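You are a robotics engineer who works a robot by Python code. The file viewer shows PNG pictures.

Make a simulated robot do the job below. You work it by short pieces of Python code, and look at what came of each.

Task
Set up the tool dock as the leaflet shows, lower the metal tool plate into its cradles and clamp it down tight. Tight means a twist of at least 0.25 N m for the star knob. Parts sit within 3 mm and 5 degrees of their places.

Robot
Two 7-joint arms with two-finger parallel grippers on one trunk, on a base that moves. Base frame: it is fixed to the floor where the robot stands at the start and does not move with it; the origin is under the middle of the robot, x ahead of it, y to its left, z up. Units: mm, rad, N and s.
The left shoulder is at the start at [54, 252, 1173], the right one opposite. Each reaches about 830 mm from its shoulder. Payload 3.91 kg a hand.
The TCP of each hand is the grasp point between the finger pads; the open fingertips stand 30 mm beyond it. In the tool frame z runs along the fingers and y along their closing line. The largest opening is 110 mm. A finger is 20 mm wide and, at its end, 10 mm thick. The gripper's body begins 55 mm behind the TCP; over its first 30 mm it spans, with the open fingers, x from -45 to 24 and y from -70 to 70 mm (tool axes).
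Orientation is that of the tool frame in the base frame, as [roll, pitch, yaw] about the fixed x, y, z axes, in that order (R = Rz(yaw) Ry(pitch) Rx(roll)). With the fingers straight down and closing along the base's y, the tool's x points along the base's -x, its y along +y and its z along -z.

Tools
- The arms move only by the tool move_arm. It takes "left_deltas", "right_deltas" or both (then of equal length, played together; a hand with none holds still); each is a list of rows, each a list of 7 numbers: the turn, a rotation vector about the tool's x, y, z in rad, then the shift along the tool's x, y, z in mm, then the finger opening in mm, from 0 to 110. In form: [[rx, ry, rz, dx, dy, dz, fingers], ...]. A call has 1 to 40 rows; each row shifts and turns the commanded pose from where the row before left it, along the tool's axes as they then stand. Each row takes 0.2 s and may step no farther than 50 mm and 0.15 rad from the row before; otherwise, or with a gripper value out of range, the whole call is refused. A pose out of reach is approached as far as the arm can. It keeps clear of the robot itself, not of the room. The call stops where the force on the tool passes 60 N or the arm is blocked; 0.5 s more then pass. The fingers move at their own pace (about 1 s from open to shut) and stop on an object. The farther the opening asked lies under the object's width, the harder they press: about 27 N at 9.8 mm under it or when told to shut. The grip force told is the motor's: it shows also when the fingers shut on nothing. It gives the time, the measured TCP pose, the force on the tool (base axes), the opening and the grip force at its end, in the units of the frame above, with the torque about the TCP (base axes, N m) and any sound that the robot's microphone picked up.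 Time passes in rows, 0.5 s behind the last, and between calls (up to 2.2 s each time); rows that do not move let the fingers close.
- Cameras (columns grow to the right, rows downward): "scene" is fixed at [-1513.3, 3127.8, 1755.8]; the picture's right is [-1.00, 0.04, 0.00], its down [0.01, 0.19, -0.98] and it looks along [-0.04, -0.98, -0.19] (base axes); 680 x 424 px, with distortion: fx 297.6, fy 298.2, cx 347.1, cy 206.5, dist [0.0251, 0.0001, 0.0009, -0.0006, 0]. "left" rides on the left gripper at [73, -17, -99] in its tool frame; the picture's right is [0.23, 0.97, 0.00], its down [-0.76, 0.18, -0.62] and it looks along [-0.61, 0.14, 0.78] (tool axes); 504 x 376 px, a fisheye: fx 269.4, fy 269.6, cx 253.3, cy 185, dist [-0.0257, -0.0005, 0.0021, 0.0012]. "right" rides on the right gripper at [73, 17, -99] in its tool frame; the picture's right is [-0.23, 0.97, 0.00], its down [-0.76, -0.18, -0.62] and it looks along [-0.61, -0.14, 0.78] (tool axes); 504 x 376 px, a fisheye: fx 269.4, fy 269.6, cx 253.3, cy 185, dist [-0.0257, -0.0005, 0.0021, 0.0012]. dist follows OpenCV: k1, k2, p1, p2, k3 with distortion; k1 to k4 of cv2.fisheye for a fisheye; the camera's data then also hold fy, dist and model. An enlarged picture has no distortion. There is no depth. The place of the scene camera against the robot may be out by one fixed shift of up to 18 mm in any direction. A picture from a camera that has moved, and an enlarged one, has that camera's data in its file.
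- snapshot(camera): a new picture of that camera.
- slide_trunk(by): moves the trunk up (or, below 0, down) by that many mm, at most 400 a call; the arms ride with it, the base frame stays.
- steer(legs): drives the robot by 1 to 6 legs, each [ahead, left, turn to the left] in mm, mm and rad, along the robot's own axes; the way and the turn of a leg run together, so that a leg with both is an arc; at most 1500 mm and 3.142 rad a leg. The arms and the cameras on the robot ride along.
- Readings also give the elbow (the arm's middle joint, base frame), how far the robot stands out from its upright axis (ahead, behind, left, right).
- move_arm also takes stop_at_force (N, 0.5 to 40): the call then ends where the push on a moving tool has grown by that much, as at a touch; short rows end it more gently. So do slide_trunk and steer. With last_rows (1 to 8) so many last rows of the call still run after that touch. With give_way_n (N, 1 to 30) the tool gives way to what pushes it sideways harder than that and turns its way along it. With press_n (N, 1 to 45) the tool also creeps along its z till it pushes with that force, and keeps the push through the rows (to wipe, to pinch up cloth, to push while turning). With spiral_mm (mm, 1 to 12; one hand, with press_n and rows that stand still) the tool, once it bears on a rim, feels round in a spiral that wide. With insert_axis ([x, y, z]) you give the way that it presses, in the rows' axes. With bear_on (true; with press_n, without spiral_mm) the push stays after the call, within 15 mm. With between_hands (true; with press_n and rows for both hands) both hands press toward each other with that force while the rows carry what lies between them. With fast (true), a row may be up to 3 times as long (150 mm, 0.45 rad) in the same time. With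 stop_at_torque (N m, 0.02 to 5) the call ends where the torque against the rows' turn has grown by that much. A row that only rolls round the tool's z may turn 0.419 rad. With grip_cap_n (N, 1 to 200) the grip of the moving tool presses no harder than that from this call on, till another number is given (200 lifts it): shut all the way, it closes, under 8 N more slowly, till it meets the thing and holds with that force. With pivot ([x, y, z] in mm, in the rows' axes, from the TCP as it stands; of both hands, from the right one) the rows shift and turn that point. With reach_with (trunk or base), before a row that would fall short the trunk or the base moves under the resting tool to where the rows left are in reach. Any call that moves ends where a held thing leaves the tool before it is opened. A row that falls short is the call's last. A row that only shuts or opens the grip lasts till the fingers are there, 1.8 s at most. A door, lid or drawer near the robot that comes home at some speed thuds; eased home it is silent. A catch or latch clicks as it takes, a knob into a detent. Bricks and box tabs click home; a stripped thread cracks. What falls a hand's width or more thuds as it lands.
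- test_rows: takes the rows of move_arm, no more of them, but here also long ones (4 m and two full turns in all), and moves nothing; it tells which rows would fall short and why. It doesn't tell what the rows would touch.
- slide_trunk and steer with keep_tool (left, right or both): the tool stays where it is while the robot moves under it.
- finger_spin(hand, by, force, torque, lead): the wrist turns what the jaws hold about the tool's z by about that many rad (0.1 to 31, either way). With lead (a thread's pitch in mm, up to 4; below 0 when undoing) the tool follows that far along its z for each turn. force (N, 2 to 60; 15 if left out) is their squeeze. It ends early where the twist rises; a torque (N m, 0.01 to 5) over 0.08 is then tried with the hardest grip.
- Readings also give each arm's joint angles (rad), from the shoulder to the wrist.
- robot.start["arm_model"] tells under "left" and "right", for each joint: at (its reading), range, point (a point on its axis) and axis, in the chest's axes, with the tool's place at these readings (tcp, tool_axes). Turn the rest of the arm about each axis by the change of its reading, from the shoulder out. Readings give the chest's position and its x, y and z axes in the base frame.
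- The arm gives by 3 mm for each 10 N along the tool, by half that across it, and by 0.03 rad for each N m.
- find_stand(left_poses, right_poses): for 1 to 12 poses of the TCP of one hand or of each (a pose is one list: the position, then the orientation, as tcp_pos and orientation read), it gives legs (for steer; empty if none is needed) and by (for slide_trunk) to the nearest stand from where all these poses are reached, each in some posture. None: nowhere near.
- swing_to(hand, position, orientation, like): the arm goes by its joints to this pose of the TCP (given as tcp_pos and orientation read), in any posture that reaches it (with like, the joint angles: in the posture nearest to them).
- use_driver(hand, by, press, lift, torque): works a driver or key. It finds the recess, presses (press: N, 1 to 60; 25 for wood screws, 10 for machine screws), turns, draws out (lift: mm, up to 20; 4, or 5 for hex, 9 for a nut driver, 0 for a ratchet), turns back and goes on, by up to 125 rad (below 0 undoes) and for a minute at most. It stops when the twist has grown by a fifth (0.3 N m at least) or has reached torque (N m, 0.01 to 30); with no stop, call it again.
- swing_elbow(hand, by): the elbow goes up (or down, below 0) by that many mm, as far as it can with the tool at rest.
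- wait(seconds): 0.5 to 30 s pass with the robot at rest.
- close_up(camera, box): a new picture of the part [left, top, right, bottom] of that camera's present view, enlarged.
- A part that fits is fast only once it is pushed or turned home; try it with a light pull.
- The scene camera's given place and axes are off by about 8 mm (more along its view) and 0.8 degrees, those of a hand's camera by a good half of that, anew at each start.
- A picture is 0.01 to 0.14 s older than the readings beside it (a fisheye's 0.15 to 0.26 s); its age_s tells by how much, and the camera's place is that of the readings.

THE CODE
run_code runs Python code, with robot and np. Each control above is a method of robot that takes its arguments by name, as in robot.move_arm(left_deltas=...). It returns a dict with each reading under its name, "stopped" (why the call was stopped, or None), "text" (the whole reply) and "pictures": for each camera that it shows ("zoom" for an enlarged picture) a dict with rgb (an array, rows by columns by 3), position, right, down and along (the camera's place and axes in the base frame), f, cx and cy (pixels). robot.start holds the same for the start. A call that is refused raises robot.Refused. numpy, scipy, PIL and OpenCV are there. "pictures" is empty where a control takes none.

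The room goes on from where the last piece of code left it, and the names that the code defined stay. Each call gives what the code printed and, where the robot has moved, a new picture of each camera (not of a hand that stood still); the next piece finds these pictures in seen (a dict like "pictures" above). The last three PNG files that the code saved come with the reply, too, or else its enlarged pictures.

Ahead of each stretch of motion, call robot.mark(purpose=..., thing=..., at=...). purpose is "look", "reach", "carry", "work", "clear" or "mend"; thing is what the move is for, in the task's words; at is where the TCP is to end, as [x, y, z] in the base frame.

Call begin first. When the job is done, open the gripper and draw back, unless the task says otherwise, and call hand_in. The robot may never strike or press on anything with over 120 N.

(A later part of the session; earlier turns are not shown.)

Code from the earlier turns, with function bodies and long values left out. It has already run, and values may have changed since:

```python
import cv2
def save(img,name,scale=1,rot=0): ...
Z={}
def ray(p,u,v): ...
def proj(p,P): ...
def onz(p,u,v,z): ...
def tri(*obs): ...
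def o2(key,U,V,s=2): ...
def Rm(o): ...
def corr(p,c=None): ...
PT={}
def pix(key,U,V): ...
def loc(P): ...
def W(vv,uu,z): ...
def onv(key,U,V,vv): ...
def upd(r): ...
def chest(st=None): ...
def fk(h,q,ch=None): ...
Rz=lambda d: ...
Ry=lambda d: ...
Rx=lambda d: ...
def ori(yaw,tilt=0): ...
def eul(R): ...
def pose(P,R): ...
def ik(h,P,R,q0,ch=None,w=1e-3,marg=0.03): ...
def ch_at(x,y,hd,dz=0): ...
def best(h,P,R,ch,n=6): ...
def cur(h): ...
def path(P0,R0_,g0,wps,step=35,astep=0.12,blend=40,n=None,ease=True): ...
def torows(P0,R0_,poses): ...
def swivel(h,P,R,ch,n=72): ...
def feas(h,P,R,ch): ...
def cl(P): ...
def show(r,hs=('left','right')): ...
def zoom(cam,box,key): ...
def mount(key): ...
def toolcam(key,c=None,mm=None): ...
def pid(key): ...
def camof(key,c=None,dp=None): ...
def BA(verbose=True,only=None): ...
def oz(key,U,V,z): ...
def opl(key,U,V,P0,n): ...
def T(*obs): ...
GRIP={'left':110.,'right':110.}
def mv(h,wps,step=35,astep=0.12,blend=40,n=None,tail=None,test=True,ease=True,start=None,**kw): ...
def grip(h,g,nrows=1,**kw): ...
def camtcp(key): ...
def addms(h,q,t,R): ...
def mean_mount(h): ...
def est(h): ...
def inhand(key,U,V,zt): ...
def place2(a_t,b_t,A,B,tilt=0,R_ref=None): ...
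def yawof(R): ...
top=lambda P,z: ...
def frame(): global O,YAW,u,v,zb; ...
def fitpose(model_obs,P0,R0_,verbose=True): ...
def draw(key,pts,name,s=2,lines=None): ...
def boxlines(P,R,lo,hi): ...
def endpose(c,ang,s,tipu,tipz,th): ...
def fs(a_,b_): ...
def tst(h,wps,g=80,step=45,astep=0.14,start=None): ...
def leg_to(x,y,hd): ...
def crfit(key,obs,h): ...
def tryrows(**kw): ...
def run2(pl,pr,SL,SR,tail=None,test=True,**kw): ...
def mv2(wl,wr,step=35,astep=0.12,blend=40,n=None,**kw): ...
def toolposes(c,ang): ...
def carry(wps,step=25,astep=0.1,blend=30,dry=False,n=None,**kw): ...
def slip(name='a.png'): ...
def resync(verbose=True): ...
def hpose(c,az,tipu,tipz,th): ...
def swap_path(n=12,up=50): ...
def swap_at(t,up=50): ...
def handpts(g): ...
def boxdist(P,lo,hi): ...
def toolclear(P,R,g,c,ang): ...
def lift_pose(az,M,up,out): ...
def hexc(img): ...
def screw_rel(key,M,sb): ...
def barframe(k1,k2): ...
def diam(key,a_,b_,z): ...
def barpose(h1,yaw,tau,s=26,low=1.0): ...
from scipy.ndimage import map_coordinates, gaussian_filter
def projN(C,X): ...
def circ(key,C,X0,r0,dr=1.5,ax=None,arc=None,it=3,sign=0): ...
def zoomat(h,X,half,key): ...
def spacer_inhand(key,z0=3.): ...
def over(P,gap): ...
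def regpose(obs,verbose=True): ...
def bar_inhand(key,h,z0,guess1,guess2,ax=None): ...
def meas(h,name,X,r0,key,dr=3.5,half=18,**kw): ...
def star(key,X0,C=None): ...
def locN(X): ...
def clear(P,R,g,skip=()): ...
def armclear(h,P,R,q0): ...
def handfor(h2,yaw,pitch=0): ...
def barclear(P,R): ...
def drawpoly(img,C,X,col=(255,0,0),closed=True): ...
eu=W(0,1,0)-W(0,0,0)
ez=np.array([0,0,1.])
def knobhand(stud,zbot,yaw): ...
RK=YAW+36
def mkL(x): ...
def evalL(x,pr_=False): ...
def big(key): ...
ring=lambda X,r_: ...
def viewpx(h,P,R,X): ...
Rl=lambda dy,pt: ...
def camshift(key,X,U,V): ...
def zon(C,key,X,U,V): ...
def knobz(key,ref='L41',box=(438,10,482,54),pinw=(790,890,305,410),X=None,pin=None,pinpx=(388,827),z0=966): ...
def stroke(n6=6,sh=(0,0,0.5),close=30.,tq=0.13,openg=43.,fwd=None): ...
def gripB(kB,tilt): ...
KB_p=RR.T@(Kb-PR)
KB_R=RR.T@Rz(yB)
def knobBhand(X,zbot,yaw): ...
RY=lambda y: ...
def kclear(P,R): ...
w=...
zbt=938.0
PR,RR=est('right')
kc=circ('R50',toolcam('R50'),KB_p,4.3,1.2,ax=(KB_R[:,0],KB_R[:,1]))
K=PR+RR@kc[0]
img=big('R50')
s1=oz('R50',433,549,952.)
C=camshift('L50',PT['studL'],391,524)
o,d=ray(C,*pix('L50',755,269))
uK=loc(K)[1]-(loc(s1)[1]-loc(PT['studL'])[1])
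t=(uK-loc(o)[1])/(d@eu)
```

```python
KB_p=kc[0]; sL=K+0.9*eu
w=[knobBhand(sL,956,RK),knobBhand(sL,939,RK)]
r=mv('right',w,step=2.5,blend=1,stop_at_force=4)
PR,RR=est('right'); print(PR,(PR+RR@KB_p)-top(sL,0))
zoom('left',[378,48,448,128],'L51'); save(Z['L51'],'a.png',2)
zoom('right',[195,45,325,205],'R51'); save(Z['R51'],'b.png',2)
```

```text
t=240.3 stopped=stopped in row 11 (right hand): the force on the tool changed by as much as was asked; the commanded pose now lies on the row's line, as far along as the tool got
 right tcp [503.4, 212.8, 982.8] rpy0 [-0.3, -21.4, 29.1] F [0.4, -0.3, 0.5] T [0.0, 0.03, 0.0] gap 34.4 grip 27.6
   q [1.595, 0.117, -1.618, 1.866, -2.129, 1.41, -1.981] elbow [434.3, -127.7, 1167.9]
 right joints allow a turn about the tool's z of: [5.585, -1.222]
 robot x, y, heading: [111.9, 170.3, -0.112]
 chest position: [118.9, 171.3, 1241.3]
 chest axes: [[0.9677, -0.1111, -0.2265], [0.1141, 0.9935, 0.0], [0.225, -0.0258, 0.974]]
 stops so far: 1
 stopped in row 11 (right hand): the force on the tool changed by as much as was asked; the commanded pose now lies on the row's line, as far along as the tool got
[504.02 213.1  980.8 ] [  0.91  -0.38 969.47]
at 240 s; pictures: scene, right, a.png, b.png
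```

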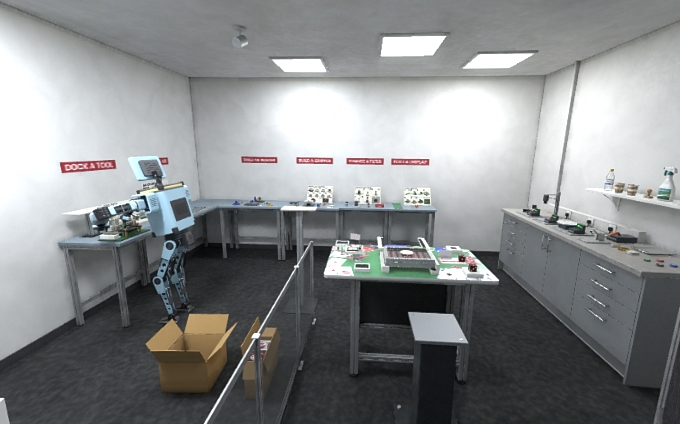

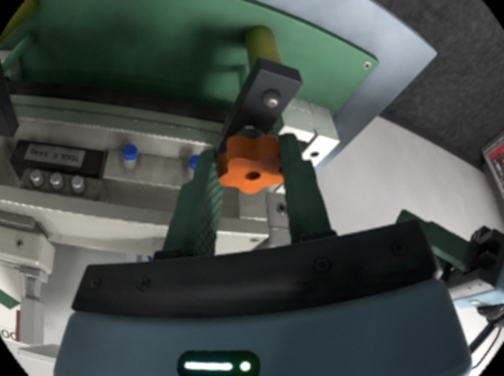

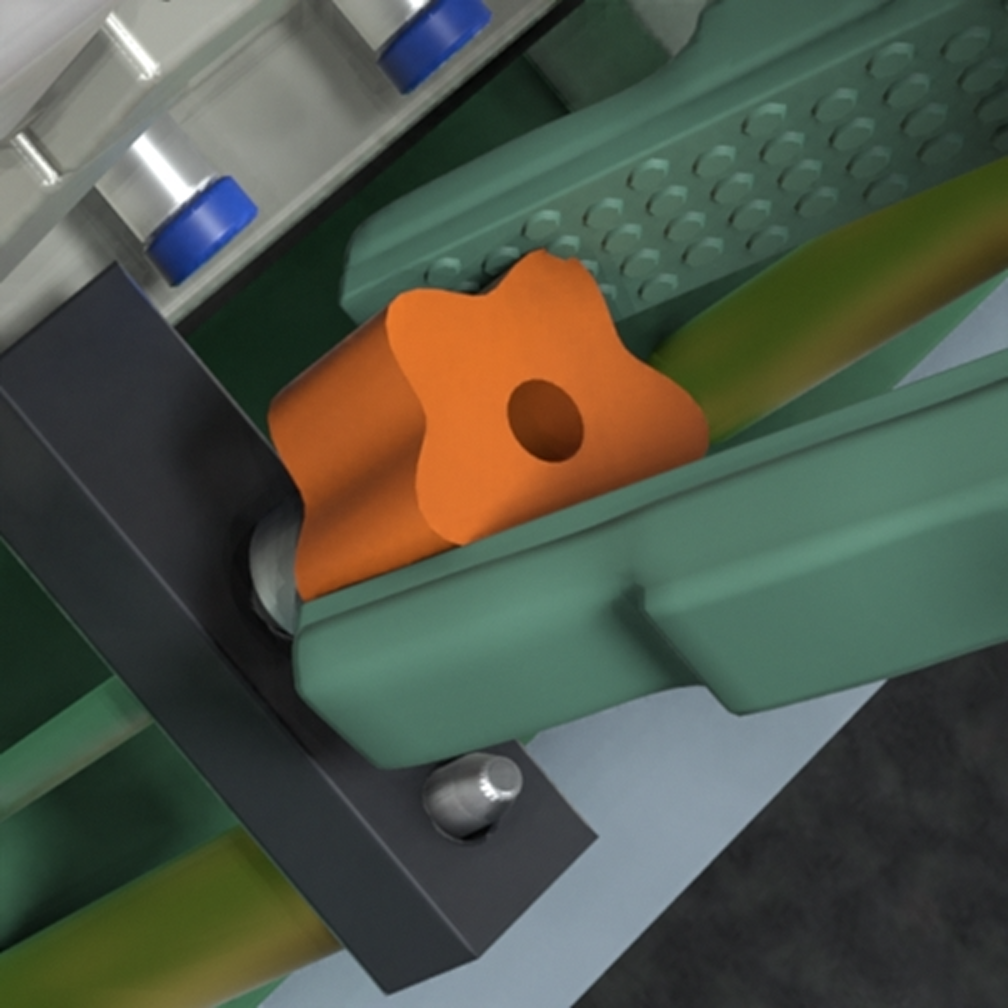

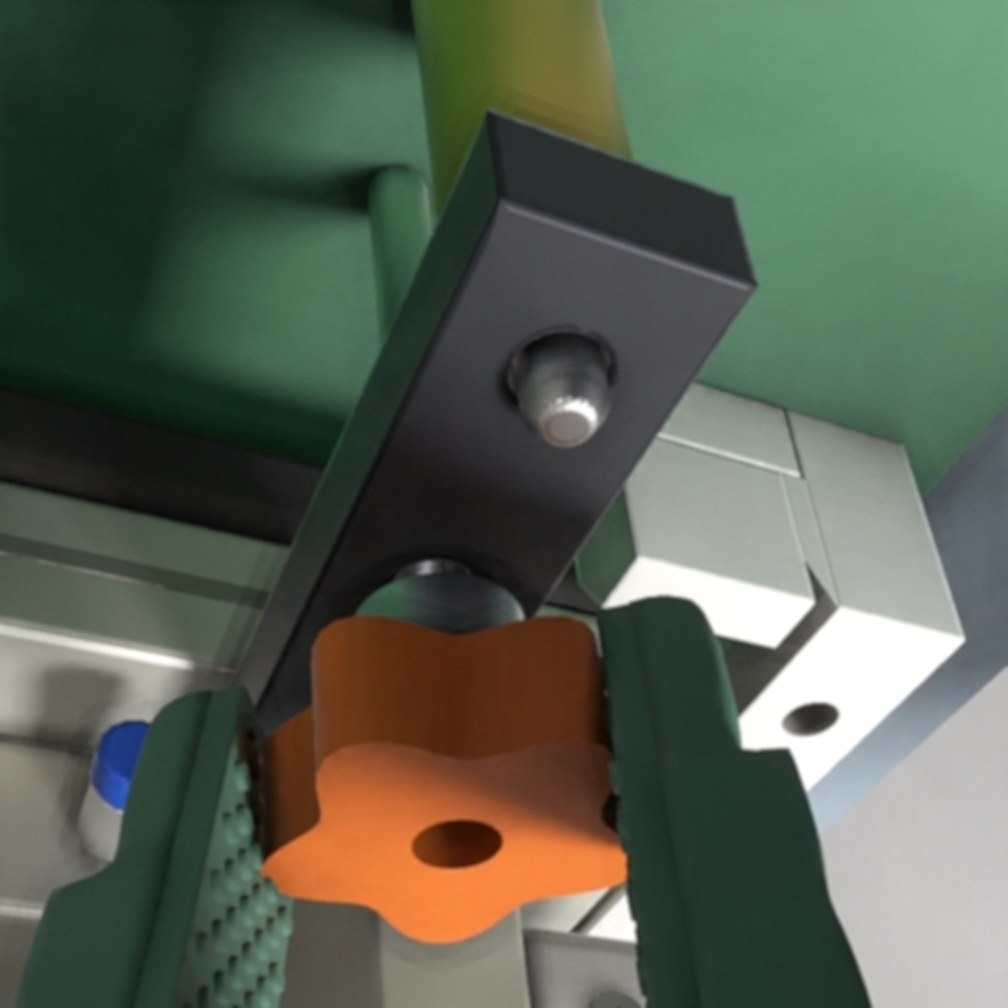

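```python
Kc=PR+RR@KB_p; Kc=(Kc+top(sL,Kc[2]))/2
RV=ori(RK); PV=top(Kc,989.3)-0.6*RV[:,1]
print(clear(PV,RV,44),clear(PV-5*ez,RV,44),clear(PV-5*ez,ori(RK-72),44),clear(PV-5*ez,ori(RK-36),44))
rows=[[0.]*6+[46.]]+torows(PR,RR,path(PR,RR,46,[(PV,RV,44)],20,0.1,0))+[[0.]*6+[44.]]*2
if tryrows(right_deltas=rows):
    robot.mark(purpose='reach',thing='star knob',at=PV.round().tolist())
    r=show(robot.move_arm(right_deltas=rows),('right',)); GRIP['right']=44
    zoom('right',[205,55,315,205],'R52'); save(Z['R52'],'b.png',2); print(circ('R52',toolcam('R52'),[0,0.6,20],4.3,2.2))
    zoom('left',[378,48,448,128],'L52'); save(Z['L52'],'a.png',2)
    zoom('left',[340,0,503,120],'L52b'); save(Z['L52b'],'c.png',2)
```

```text
tool7 pinsL2 pinsL2 pinsL10
t=242.2 stopped=None
 right tcp [507.2, 217.9, 989.8] rpy0 [0.2, -0.2, 29.6] F [0.2, 1.1, -0.7] T [-0.01, 0.01, -0.01] gap 43.9 grip 0.2
   q [1.628, -0.017, -1.553, 1.543, -1.744, 1.583, -2.215] elbow [439.5, -86.3, 1182.0]
 right joints allow a turn about the tool's z of: [5.411, -0.698]
 robot x, y, heading: [111.9, 170.3, -0.114]
 chest position: [118.9, 171.2, 1241.3]
 chest axes: [[0.9677, -0.1111, -0.2264], [0.1141, 0.9935, 0.0001], [0.225, -0.0259, 0.974]]
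 stops so far: 1
(array([ 0.35, -0.28, 20.  ]), 4.24, 0.03, 72)
at 242 s; pictures: scene, right, b.png, a.png, c.png
```

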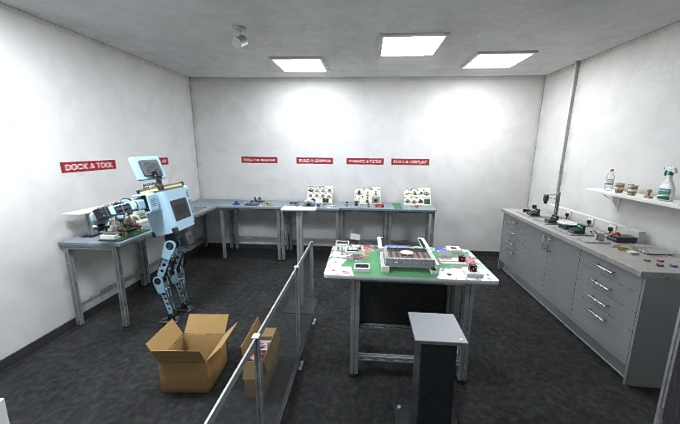

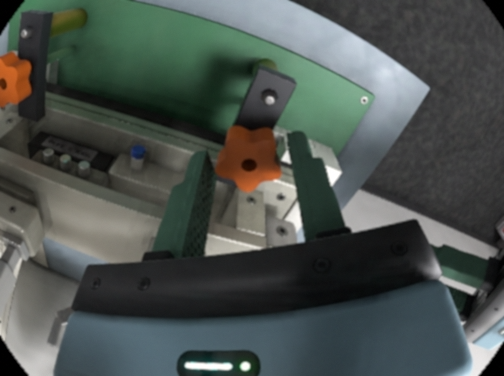

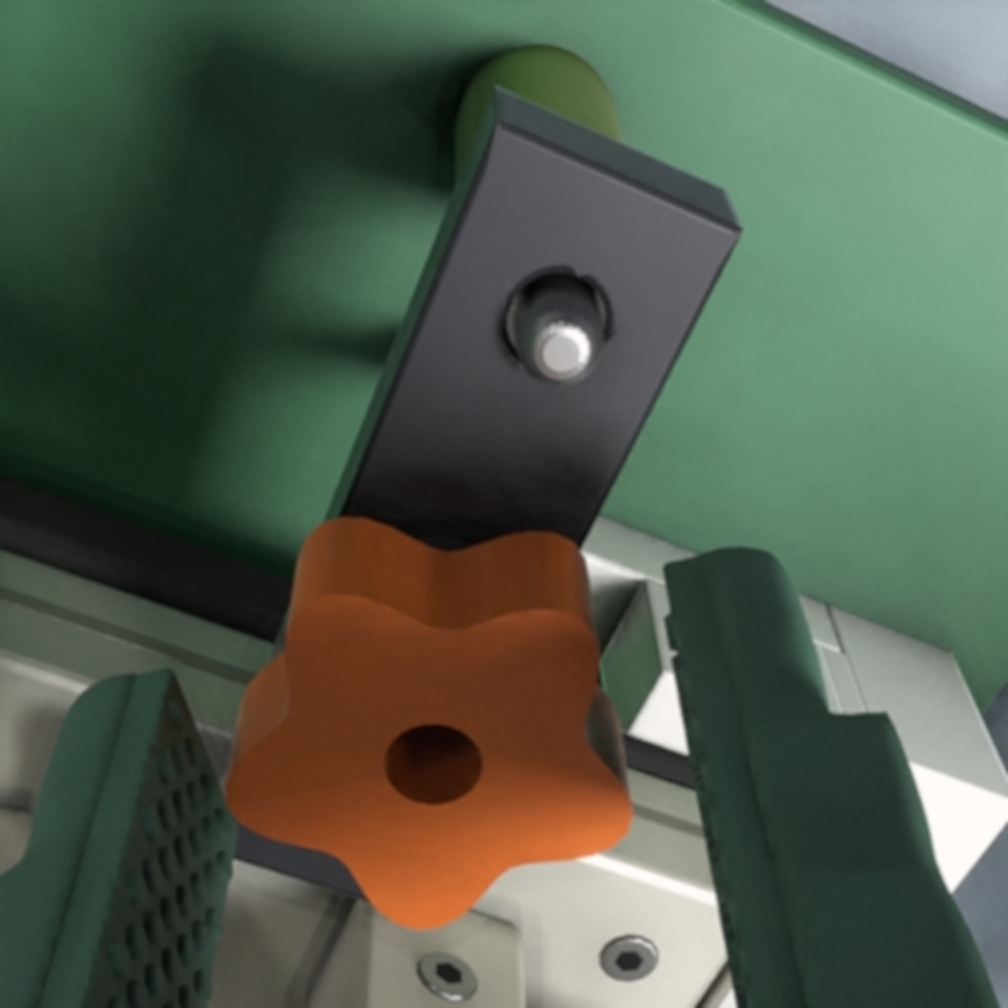

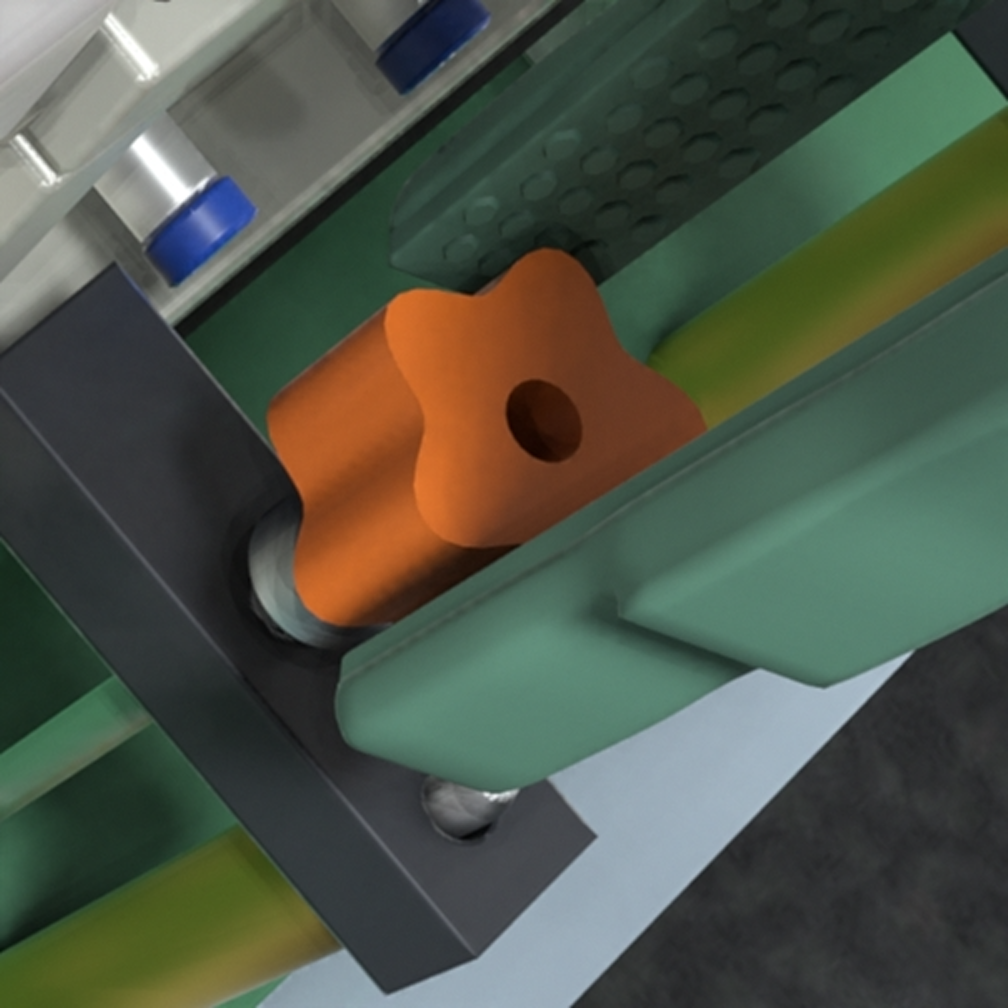

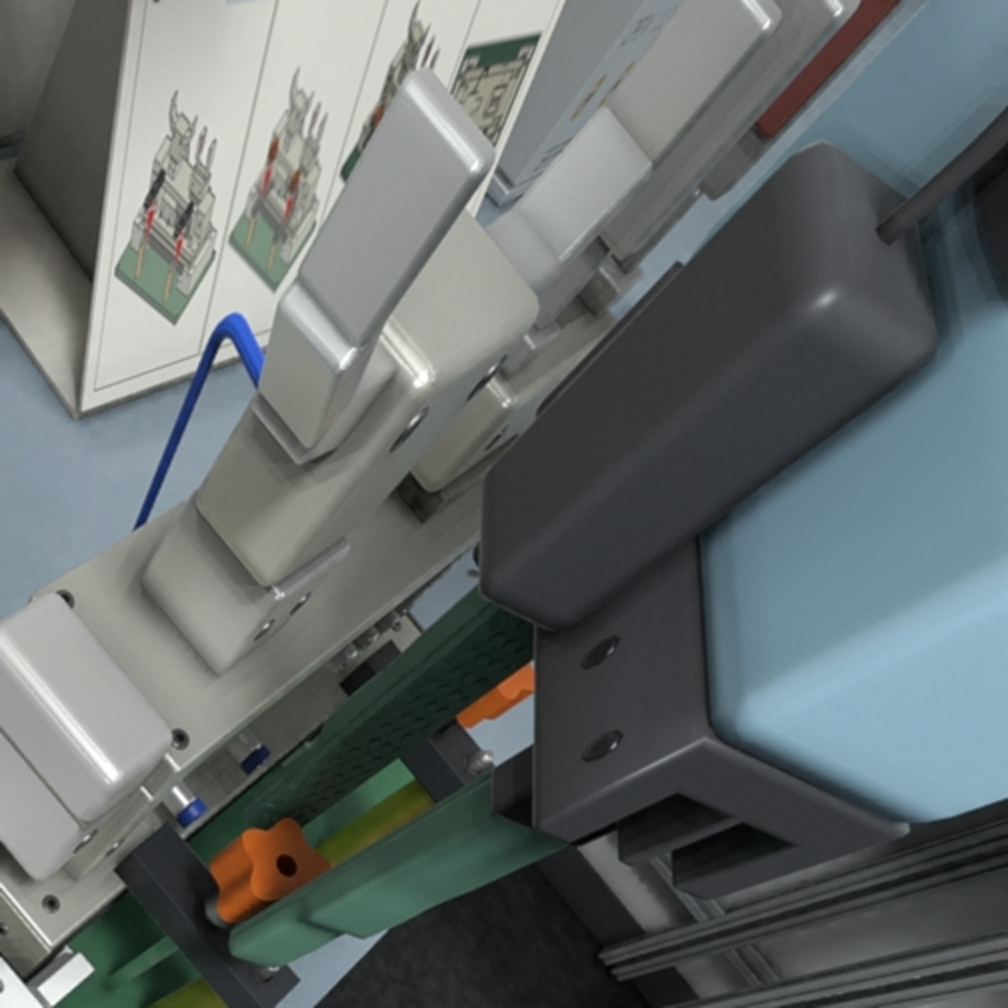

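```python
def knobzL(key):
    return knobz(key,ref='L50',box=(378,48,448,128),pinw=(170,300,130,270),X=PT['studL'],pin=PT['studL'],pinpx=(391,524),z0=967)
print(knobzL('L53'))
def S72(close=30.,dz=0.25,n=3,og=43.): return [[0.]*6+[og]]+[[0,0,-0.4188,0,0,0,og]]*3+[[0,0,0,0,0,dz,og]]+[[0.]*6+[close]]+[[0,0,1.2564/n,0,0,0,close]]*n
def runS(rows,tq=0.14):
    r=robot.move_arm(right_deltas=rows,stop_at_torque=tq); GRIP['right']=rows[-1][6]; upd(r)
    print('t',r['time_s'],r['stopped'],r['right_tcp_pos'],'yaw %.1f'%yawof(Rm(r['right_orientation'])),'F',r['right_ft_force'],'T',r['right_torque'],'gap',r['right_finger_gap'],r['right_gripper_force'],[l for l in r['text'].split('\n') if 'sound' in l or 'heard' in l]); return r
robot.mark(purpose='work',thing='star knob',at=(PV-5*ez).round().tolist())
rows=[[0,0,0,0.2,-0.9,0,40.],[0.]*6+[30.],[0,0,0.14,0,0,0.7,30.]]+[[0,0,0.2791,0,0,0,30.]]*4+S72(dz=0)+S72()+S72()
r=runS(rows)
print(knobzL('L53')); save(Z['L53'],'a.png',2)
zoom('right',[205,55,315,205],'R53'); save(Z['R53'],'b.png',2); print(circ('R53',toolcam('R53'),[0,1,20],4.3,2.2))
zoom('left',[340,0,503,120],'L53b'); save(Z['L53b'],'c.png',2)
```

```text
((np.float64(969.65), np.float64(1.0)), array([551., 417.]), np.int32(3446), (1, -1))
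t 251.8 None [506.2, 218.1, 989.1] yaw -42.4 F [-0.7, 4.5, 0.1] T [0.0, -0.01, 0.03] gap 35.8 17.4 []
Traceback (most recent call last):
  File "code139", line 11, in <module>
    print(knobzL('L53')); save(Z['L53'],'a.png',2)
          ~~~~~~^^^^^^^
  File "code139", line 2, in knobzL
    return knobz(key,ref='L50',box=(378,48,448,128),pinw=(170,300,130,270),X=PT['studL'],pin=PT['studL'],pinpx=(391,524),z0=967)
  File "code124", line 8, in knobz
    topv=np.percentile(A[...,0][org&near],70); msk=(org&near&(A[...,0]<0.66*topv)).astype(np.uint8)
IndexError: index -1 is out of bounds for axis 0 with size 0
at 252 s; pictures: scene, right, 601_zoom.png, 603_zoom.png
```

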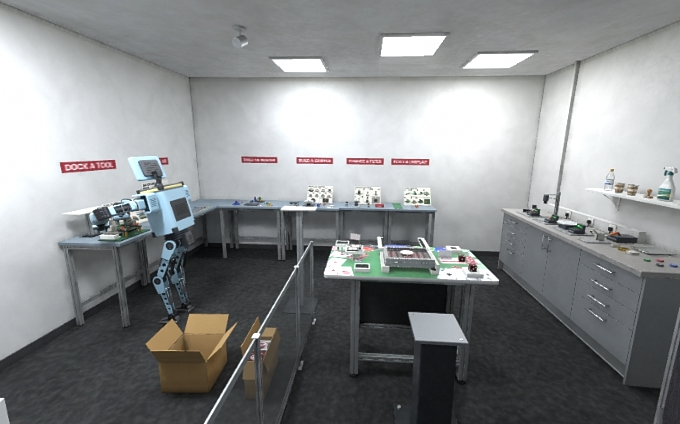

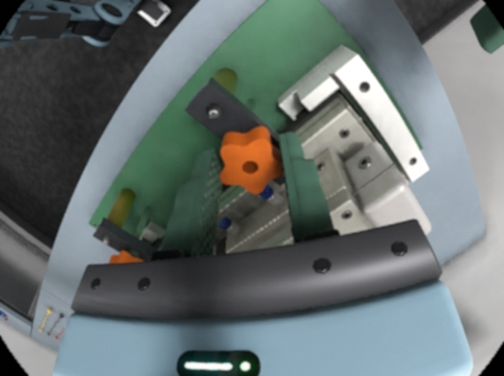

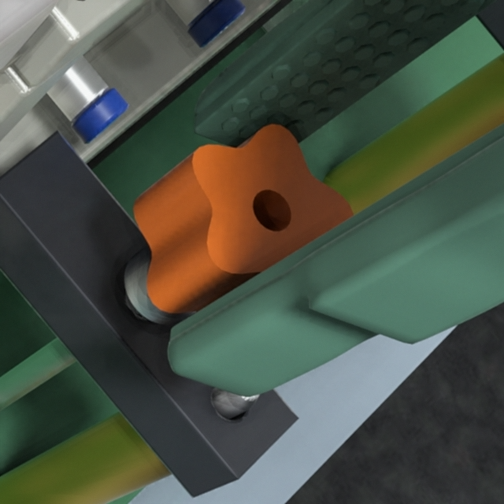

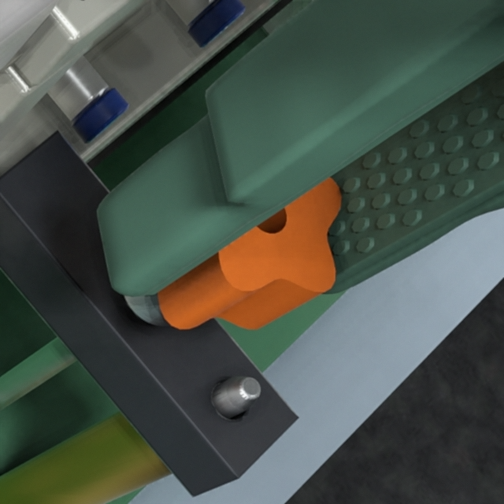

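```python
save(Z['L53'],'a.png',2)
zoom('right',[205,55,315,205],'R53'); save(Z['R53'],'b.png',2); print(circ('R53',toolcam('R53'),[0,1,20],4.3,2.2))
zoom('left',[340,0,503,120],'L53b'); save(Z['L53b'],'c.png',2)
```

```text
(array([-1.14, -0.05, 20.  ]), 4.26, 0.03, 72)
at 252 s; pictures: a.png, b.png, c.png
```

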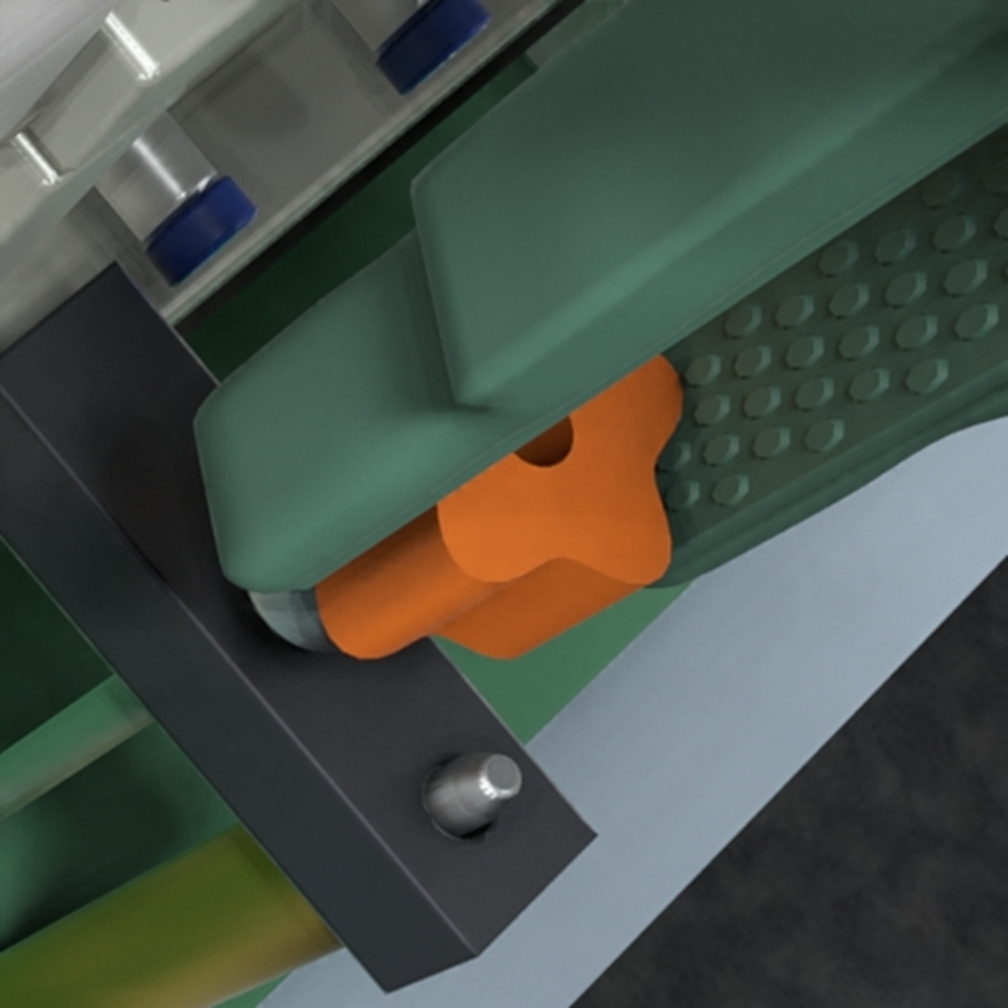

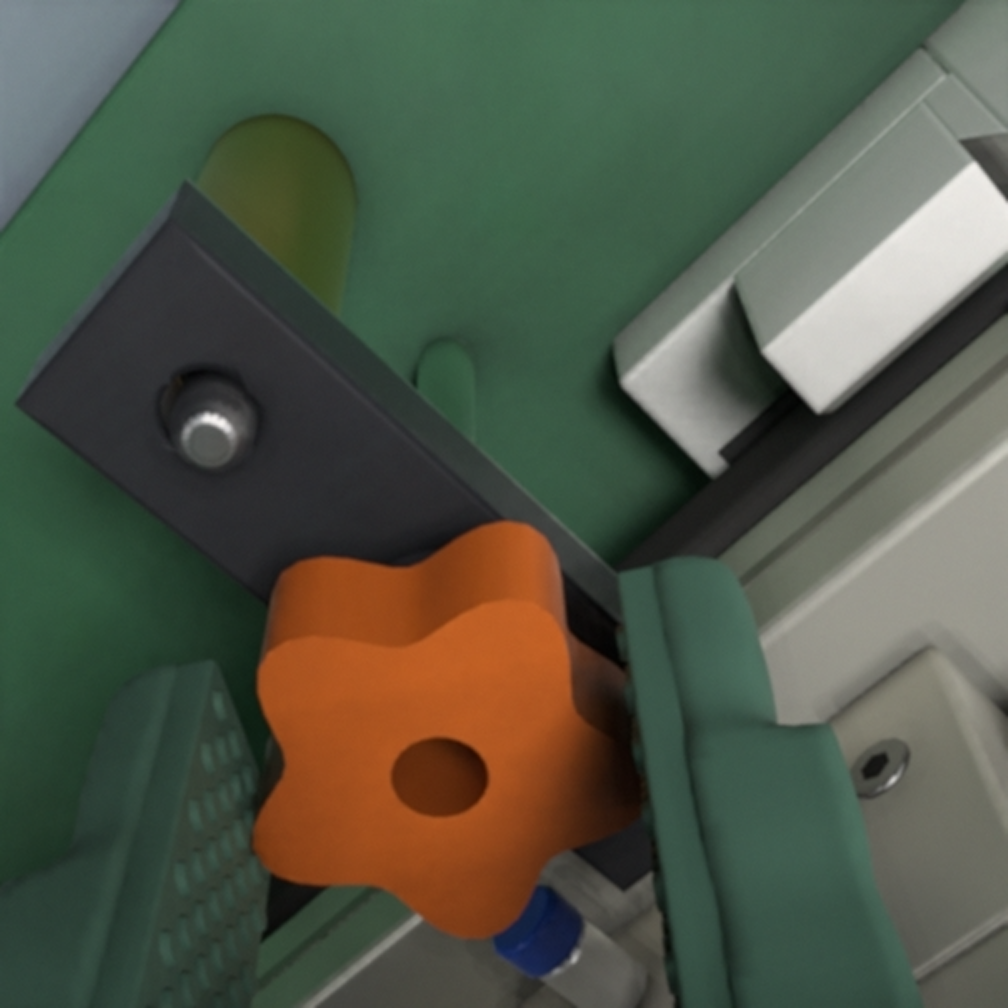

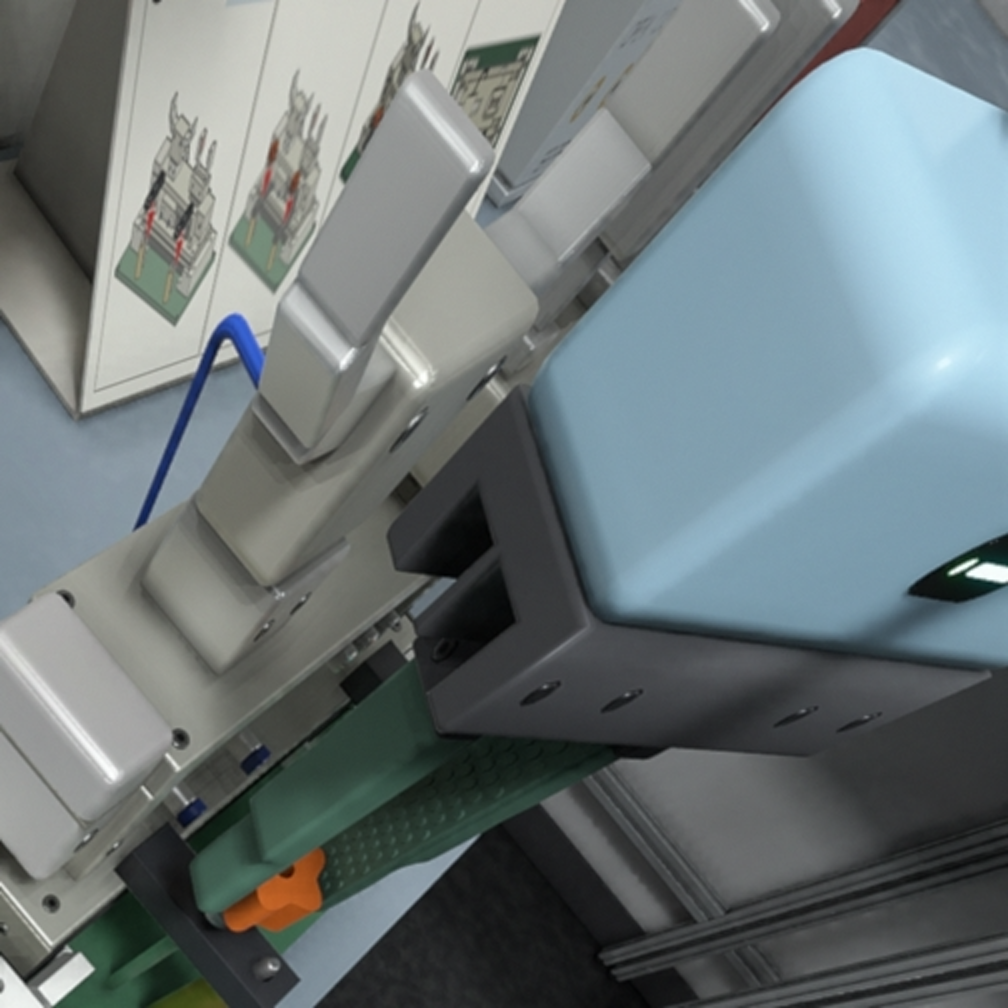

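```python
def kzL(key,new=True,z0=968,arc=None):
    if new: zoom('left',[378,48,448,128],key)
    a=big(key); b=big('L50'); t=b[800:1000,440:640]
    m=cv2.matchTemplate(a,t,cv2.TM_SQDIFF); lo=cv2.minMaxLoc(m)[2]; du,dv=lo[0]-440,lo[1]-800
    C=camshift(key,PT['studL'],391+du,524+dv); img=gaussian_filter(a.astype(float),(1.5,1.5,0))
    zs=np.arange(962,971.5,0.05); th=np.radians(np.linspace(YAW+150,YAW+260,25)); D=np.stack([np.cos(th),np.sin(th),0*th],-1); sc=[]
    for z in zs:
        f=lambda r_: map_coordinates(img[...,0],(((projN(C,top(PT['studL'],z)+r_*D)+0.5)*2-0.5).T)[::-1],order=1)
        sc.append((f(4.65)-f(3.95)).mean())
    i=int(np.argmax(sc)); return round(float(zs[i]),2),round(float(sc[i]),1),(du,dv)
print(kzL('L51',False),kzL('L52',False),kzL('L53',False))
r=runS(S72(28.,0.25,3,46.)*4)
print(kzL('L54')); save(Z['L54'],'a.png',2)
zoom('right',[205,55,315,205],'R54'); save(Z['R54'],'b.png',2); print(circ('R54',toolcam('R54'),[0,1,20],4.3,2.2))
```

```text
(969.05, 75.9, (2, -1)) (969.1, 39.4, (0, 0)) (968.1, 92.3, (1, -2))
t 263.1 None [506.2, 218.4, 988.4] yaw -42.4 F [0.9, 4.9, 0.7] T [0.11, 0.05, 0.03] gap 35.5 18.3 []
(967.2, 93.7, (4, -2))
(array([-1.36, -0.51, 20.  ]), 4.27, 0.02, 72)
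at 263 s; pictures: scene, a.png, b.png
```

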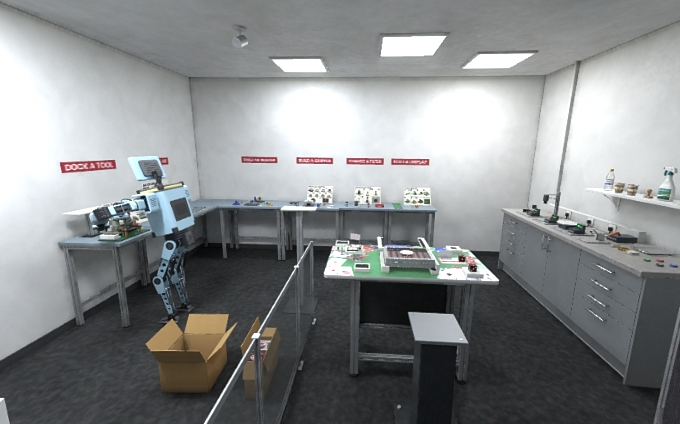

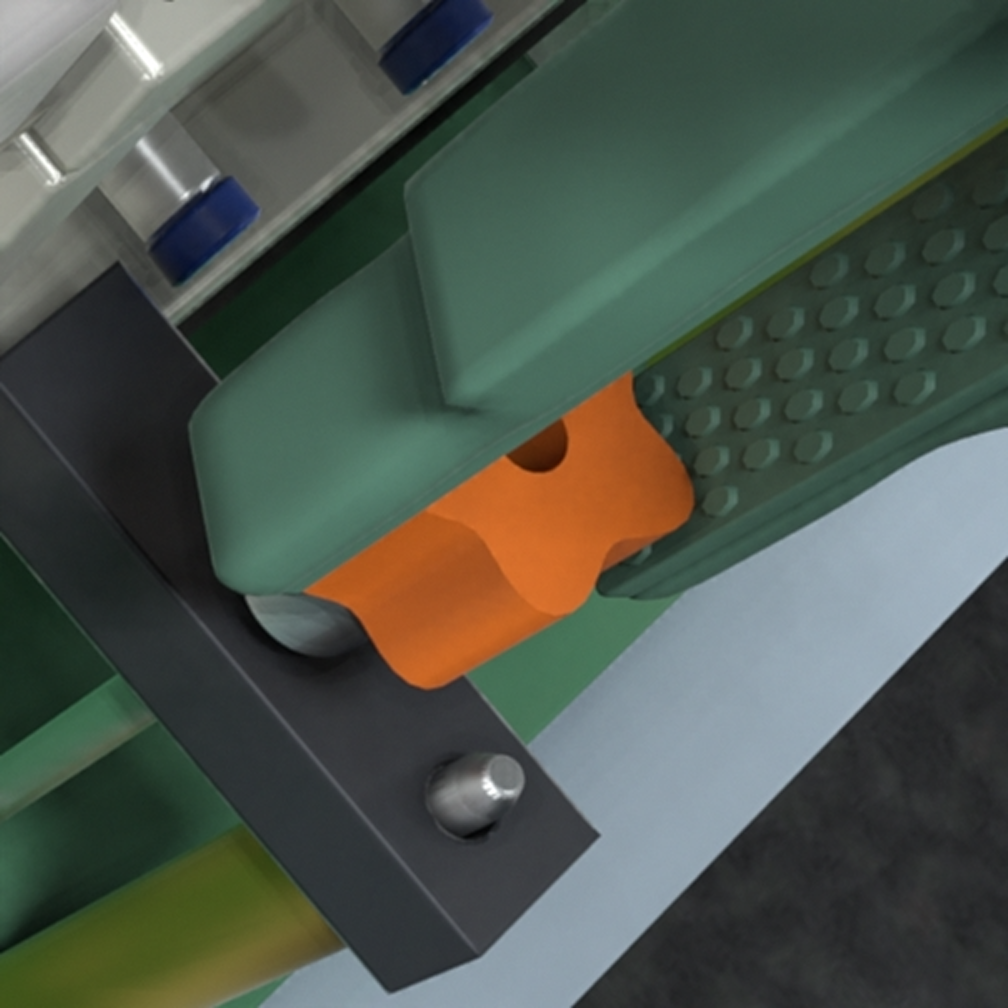

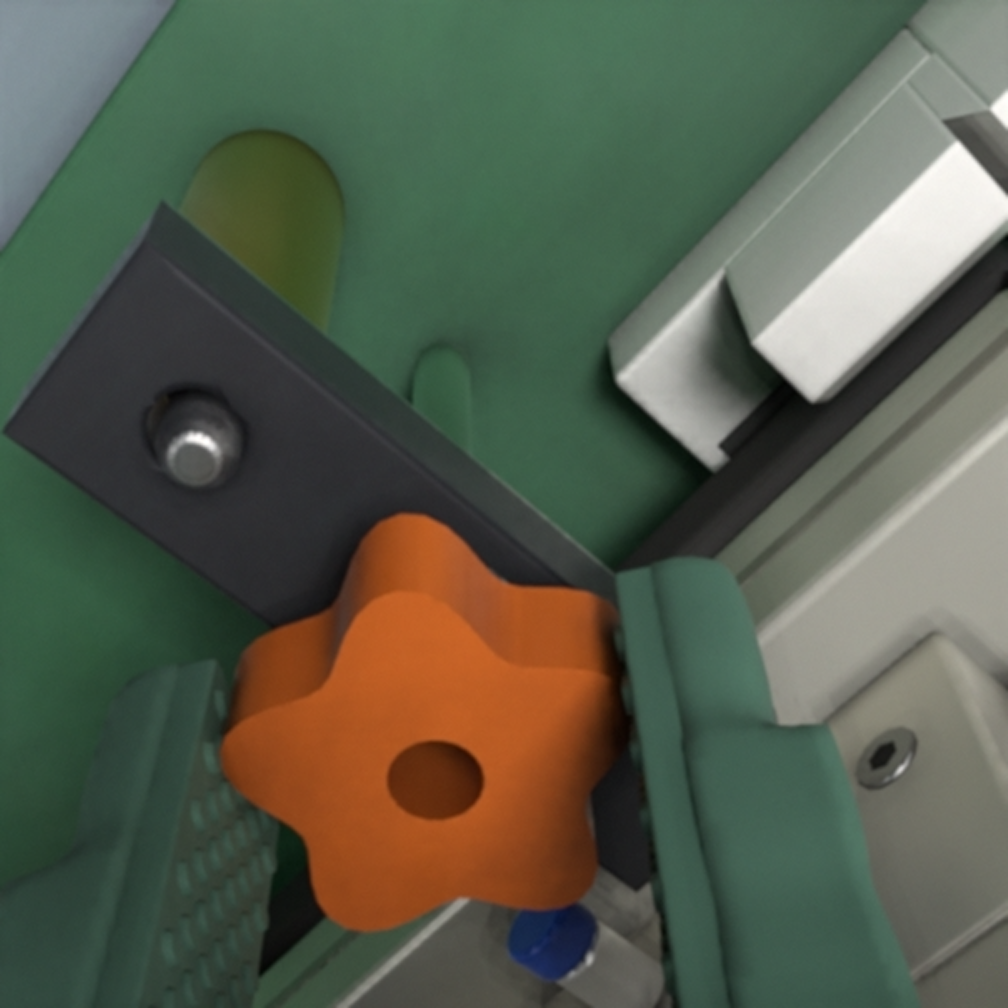

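```python
for i in range(3):
    rows=S72(28.,0.25,3,46.)*4; rows=[list(x) for x in rows]
    if i==0: rows[4][3],rows[4][4]=-0.3,0.5
    r=runS(rows); kz=kzL('L55'); print(kz)
    if r['stopped'] or kz[0]<965.2: break
save(Z['L55'],'a.png',2)
zoom('right',[205,55,315,205],'R55'); save(Z['R55'],'b.png',2); print(circ('R55',toolcam('R55'),[0,1,20],4.3,2.2))
zoom('left',[340,0,503,120],'L55b'); save(Z['L55b'],'c.png',2)
```

```text
t 274.1 None [506.2, 217.7, 987.1] yaw -42.1 F [-2.5, -1.6, -0.3] T [0.01, 0.01, 0.06] gap 34.5 15.9 []
(966.1, 90.3, (-5, 1))
t 284.5 None [507.0, 218.7, 986.3] yaw -42.5 F [1.6, 5.1, 0.0] T [-0.03, 0.08, 0.0] gap 35.4 16.4 []
(965.45, 93.8, (5, -3))
t 295.7 None [506.8, 217.2, 986.0] yaw -42.6 F [-0.2, -1.9, 2.7] T [-0.01, 0.01, 0.02] gap 34.9 17.3 []
(964.55, 86.5, (-1, 1))
(array([ 0.04,  1.18, 20.  ]), 4.25, 0.02, 72)
at 296 s; pictures: scene, a.png, b.png, c.png
```

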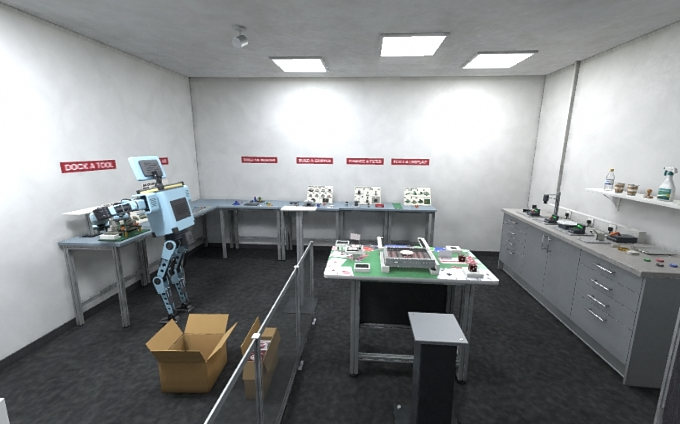

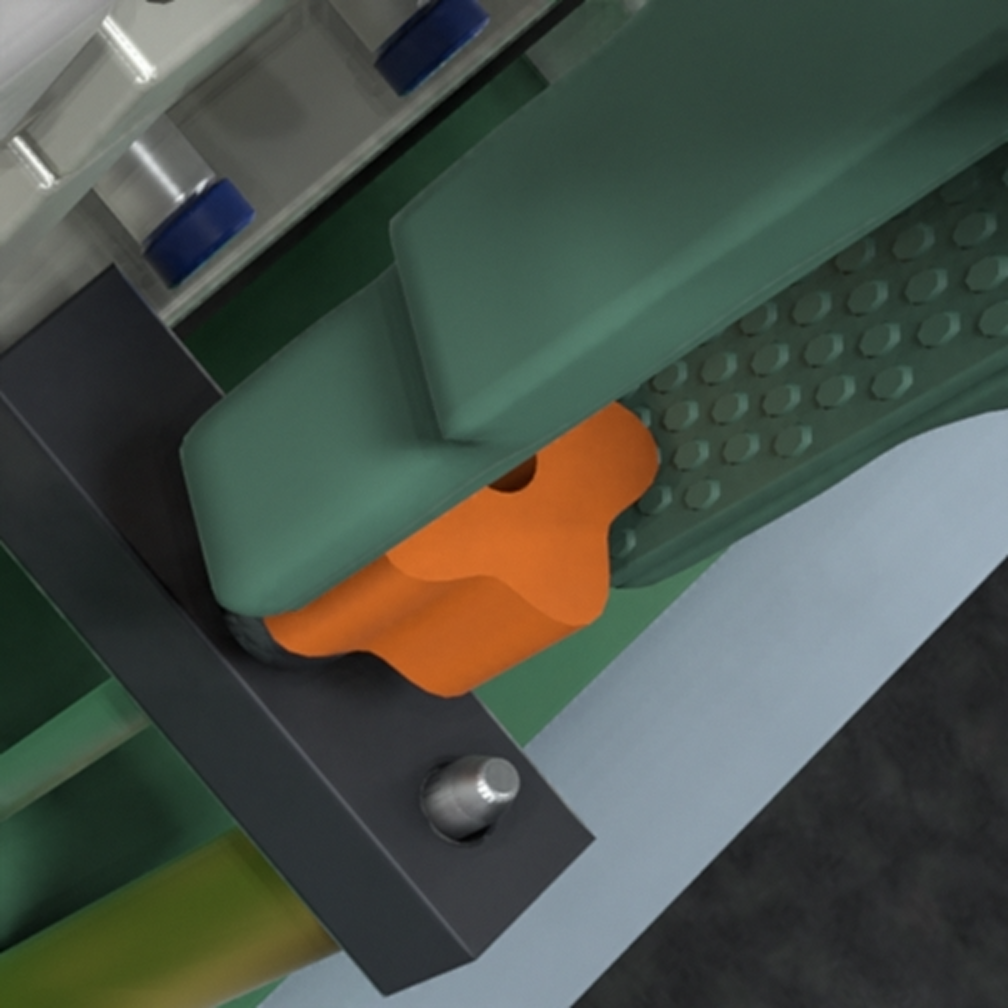

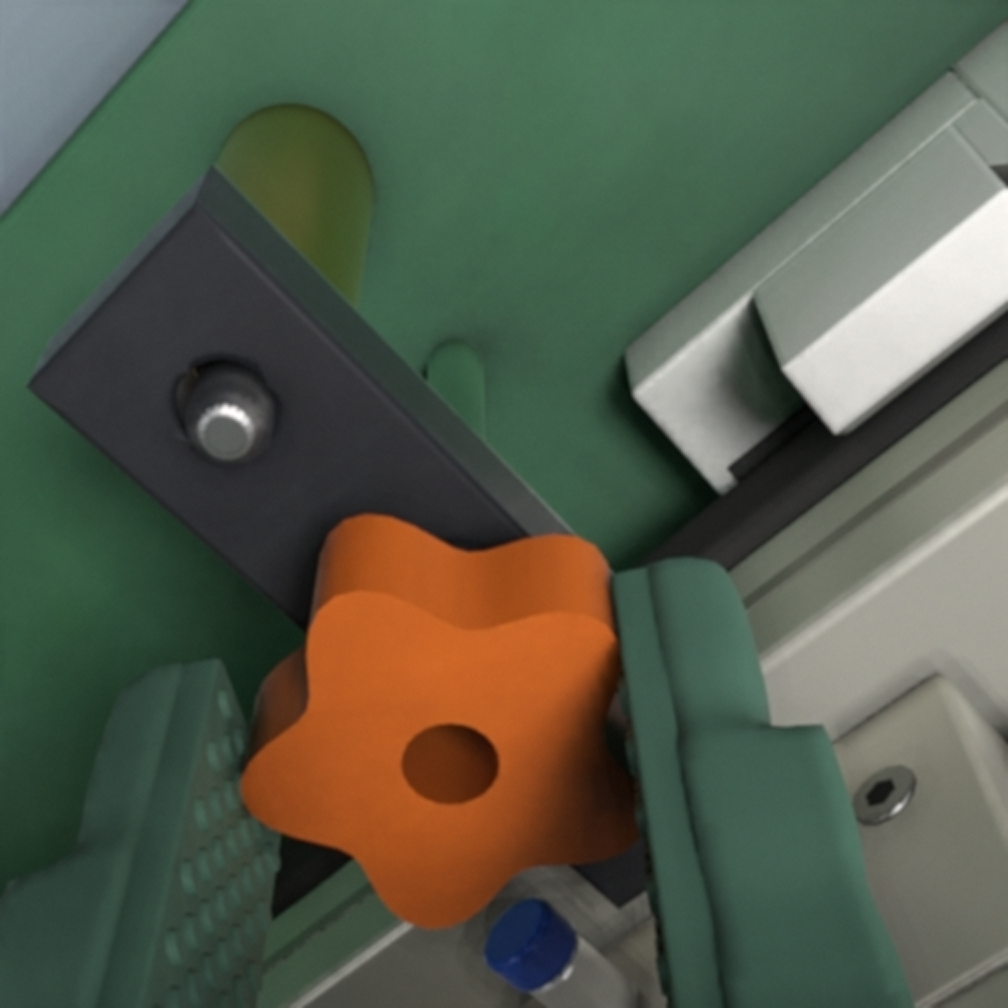

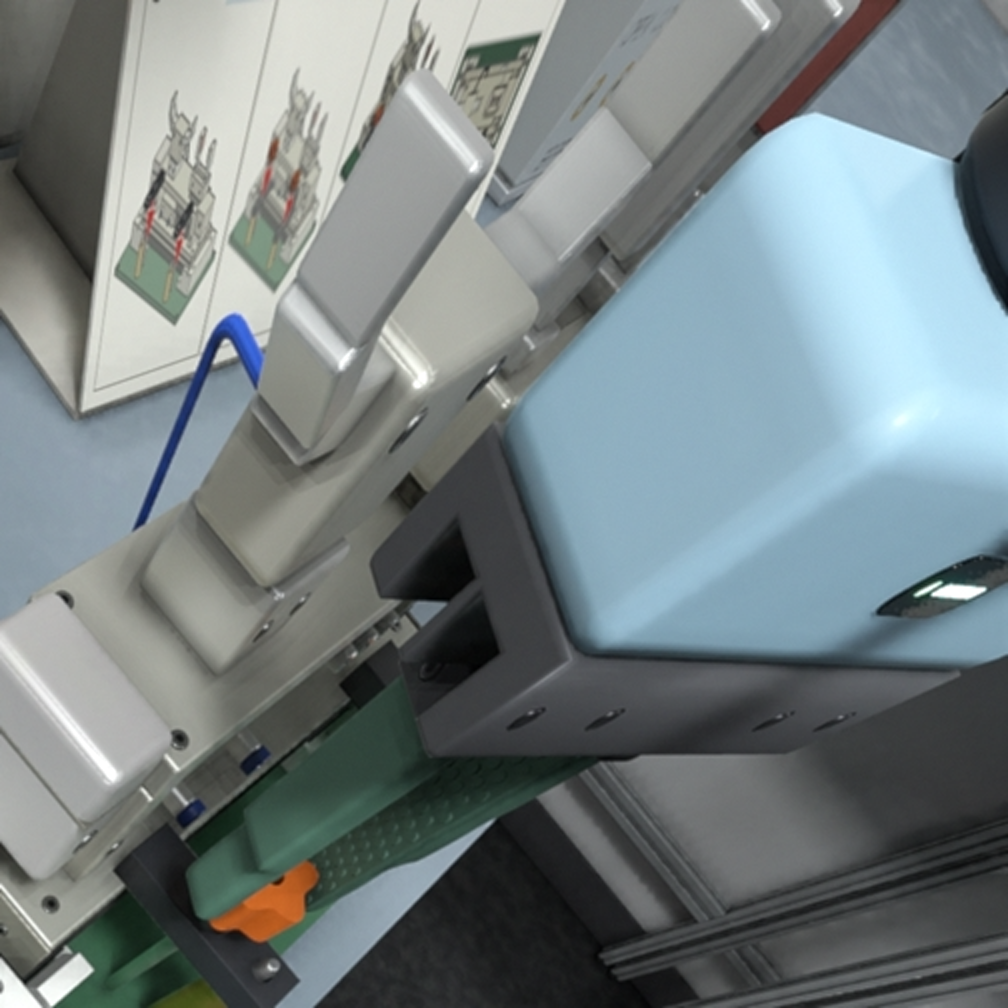

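```python
def lobe(key):
    zoom('right',[205,55,315,205],key); C=toolcam(key); X=circ(key,C,[0,0.5,20],4.3,2.2)[0]
    img=np.asarray(Z[key]['rgb'],float); th=np.radians(np.arange(0,360,2)); D=np.stack([np.cos(th),np.sin(th),0*th],-1)
    rr=np.linspace(12,21,46); uv=projN(C,X+rr[None,:,None]*D[:,None,:])
    I=np.stack([map_coordinates(img[...,k],[uv[...,1],uv[...,0]],order=1,mode='nearest') for k in range(3)],-1)
    o=(I[...,0]>1.5*I[...,1]).sum(1).astype(float); sel=np.abs(np.degrees(th)-180)<=72
    z5=((o[sel]-o[sel].mean())*np.exp(5j*th[sel])).mean(); return X.round(1),round(np.degrees(np.angle(z5))/5,1)
print(lobe('R56'))
for i in range(6):
    r=runS(S72(0.,1.0 if i==0 else 0.15,7,46.),tq=0.45); print(kzL('L56'),lobe('R56'))
    if r['stopped'] or r['right_torque'][2]>0.26: break
save(Z['L56'],'a.png',2); save(Z['R56'],'b.png',2)
```

```text
(array([ 0. ,  1.2, 20. ]), np.float64(-16.1))
t 299.8 None [506.6, 217.4, 984.8] yaw -42.7 F [-0.3, -2.6, -0.2] T [-0.17, 0.05, 0.05] gap 34.2 27.6 []
(964.25, 92.7, (-3, 3)) (array([-0.8,  0.9, 20. ]), np.float64(-15.7))
t 303.5 None [506.5, 217.3, 984.4] yaw -42.4 F [-2.7, -0.7, 0.9] T [0.01, -0.03, 0.11] gap 34.5 27.0 []
(963.85, 91.9, (-5, 1)) (array([-1.,  1., 20.]), np.float64(-15.5))
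t 307.2 None [507.3, 217.6, 982.6] yaw -41.9 F [-1.7, -1.5, 0.7] T [-0.15, 0.1, 0.31] gap 34.3 27.1 []
(964.0, 79.0, (-4, 1)) (array([-2.2,  0.8, 20. ]), np.float64(-17.2))
at 307 s; pictures: scene, a.png, b.png
```

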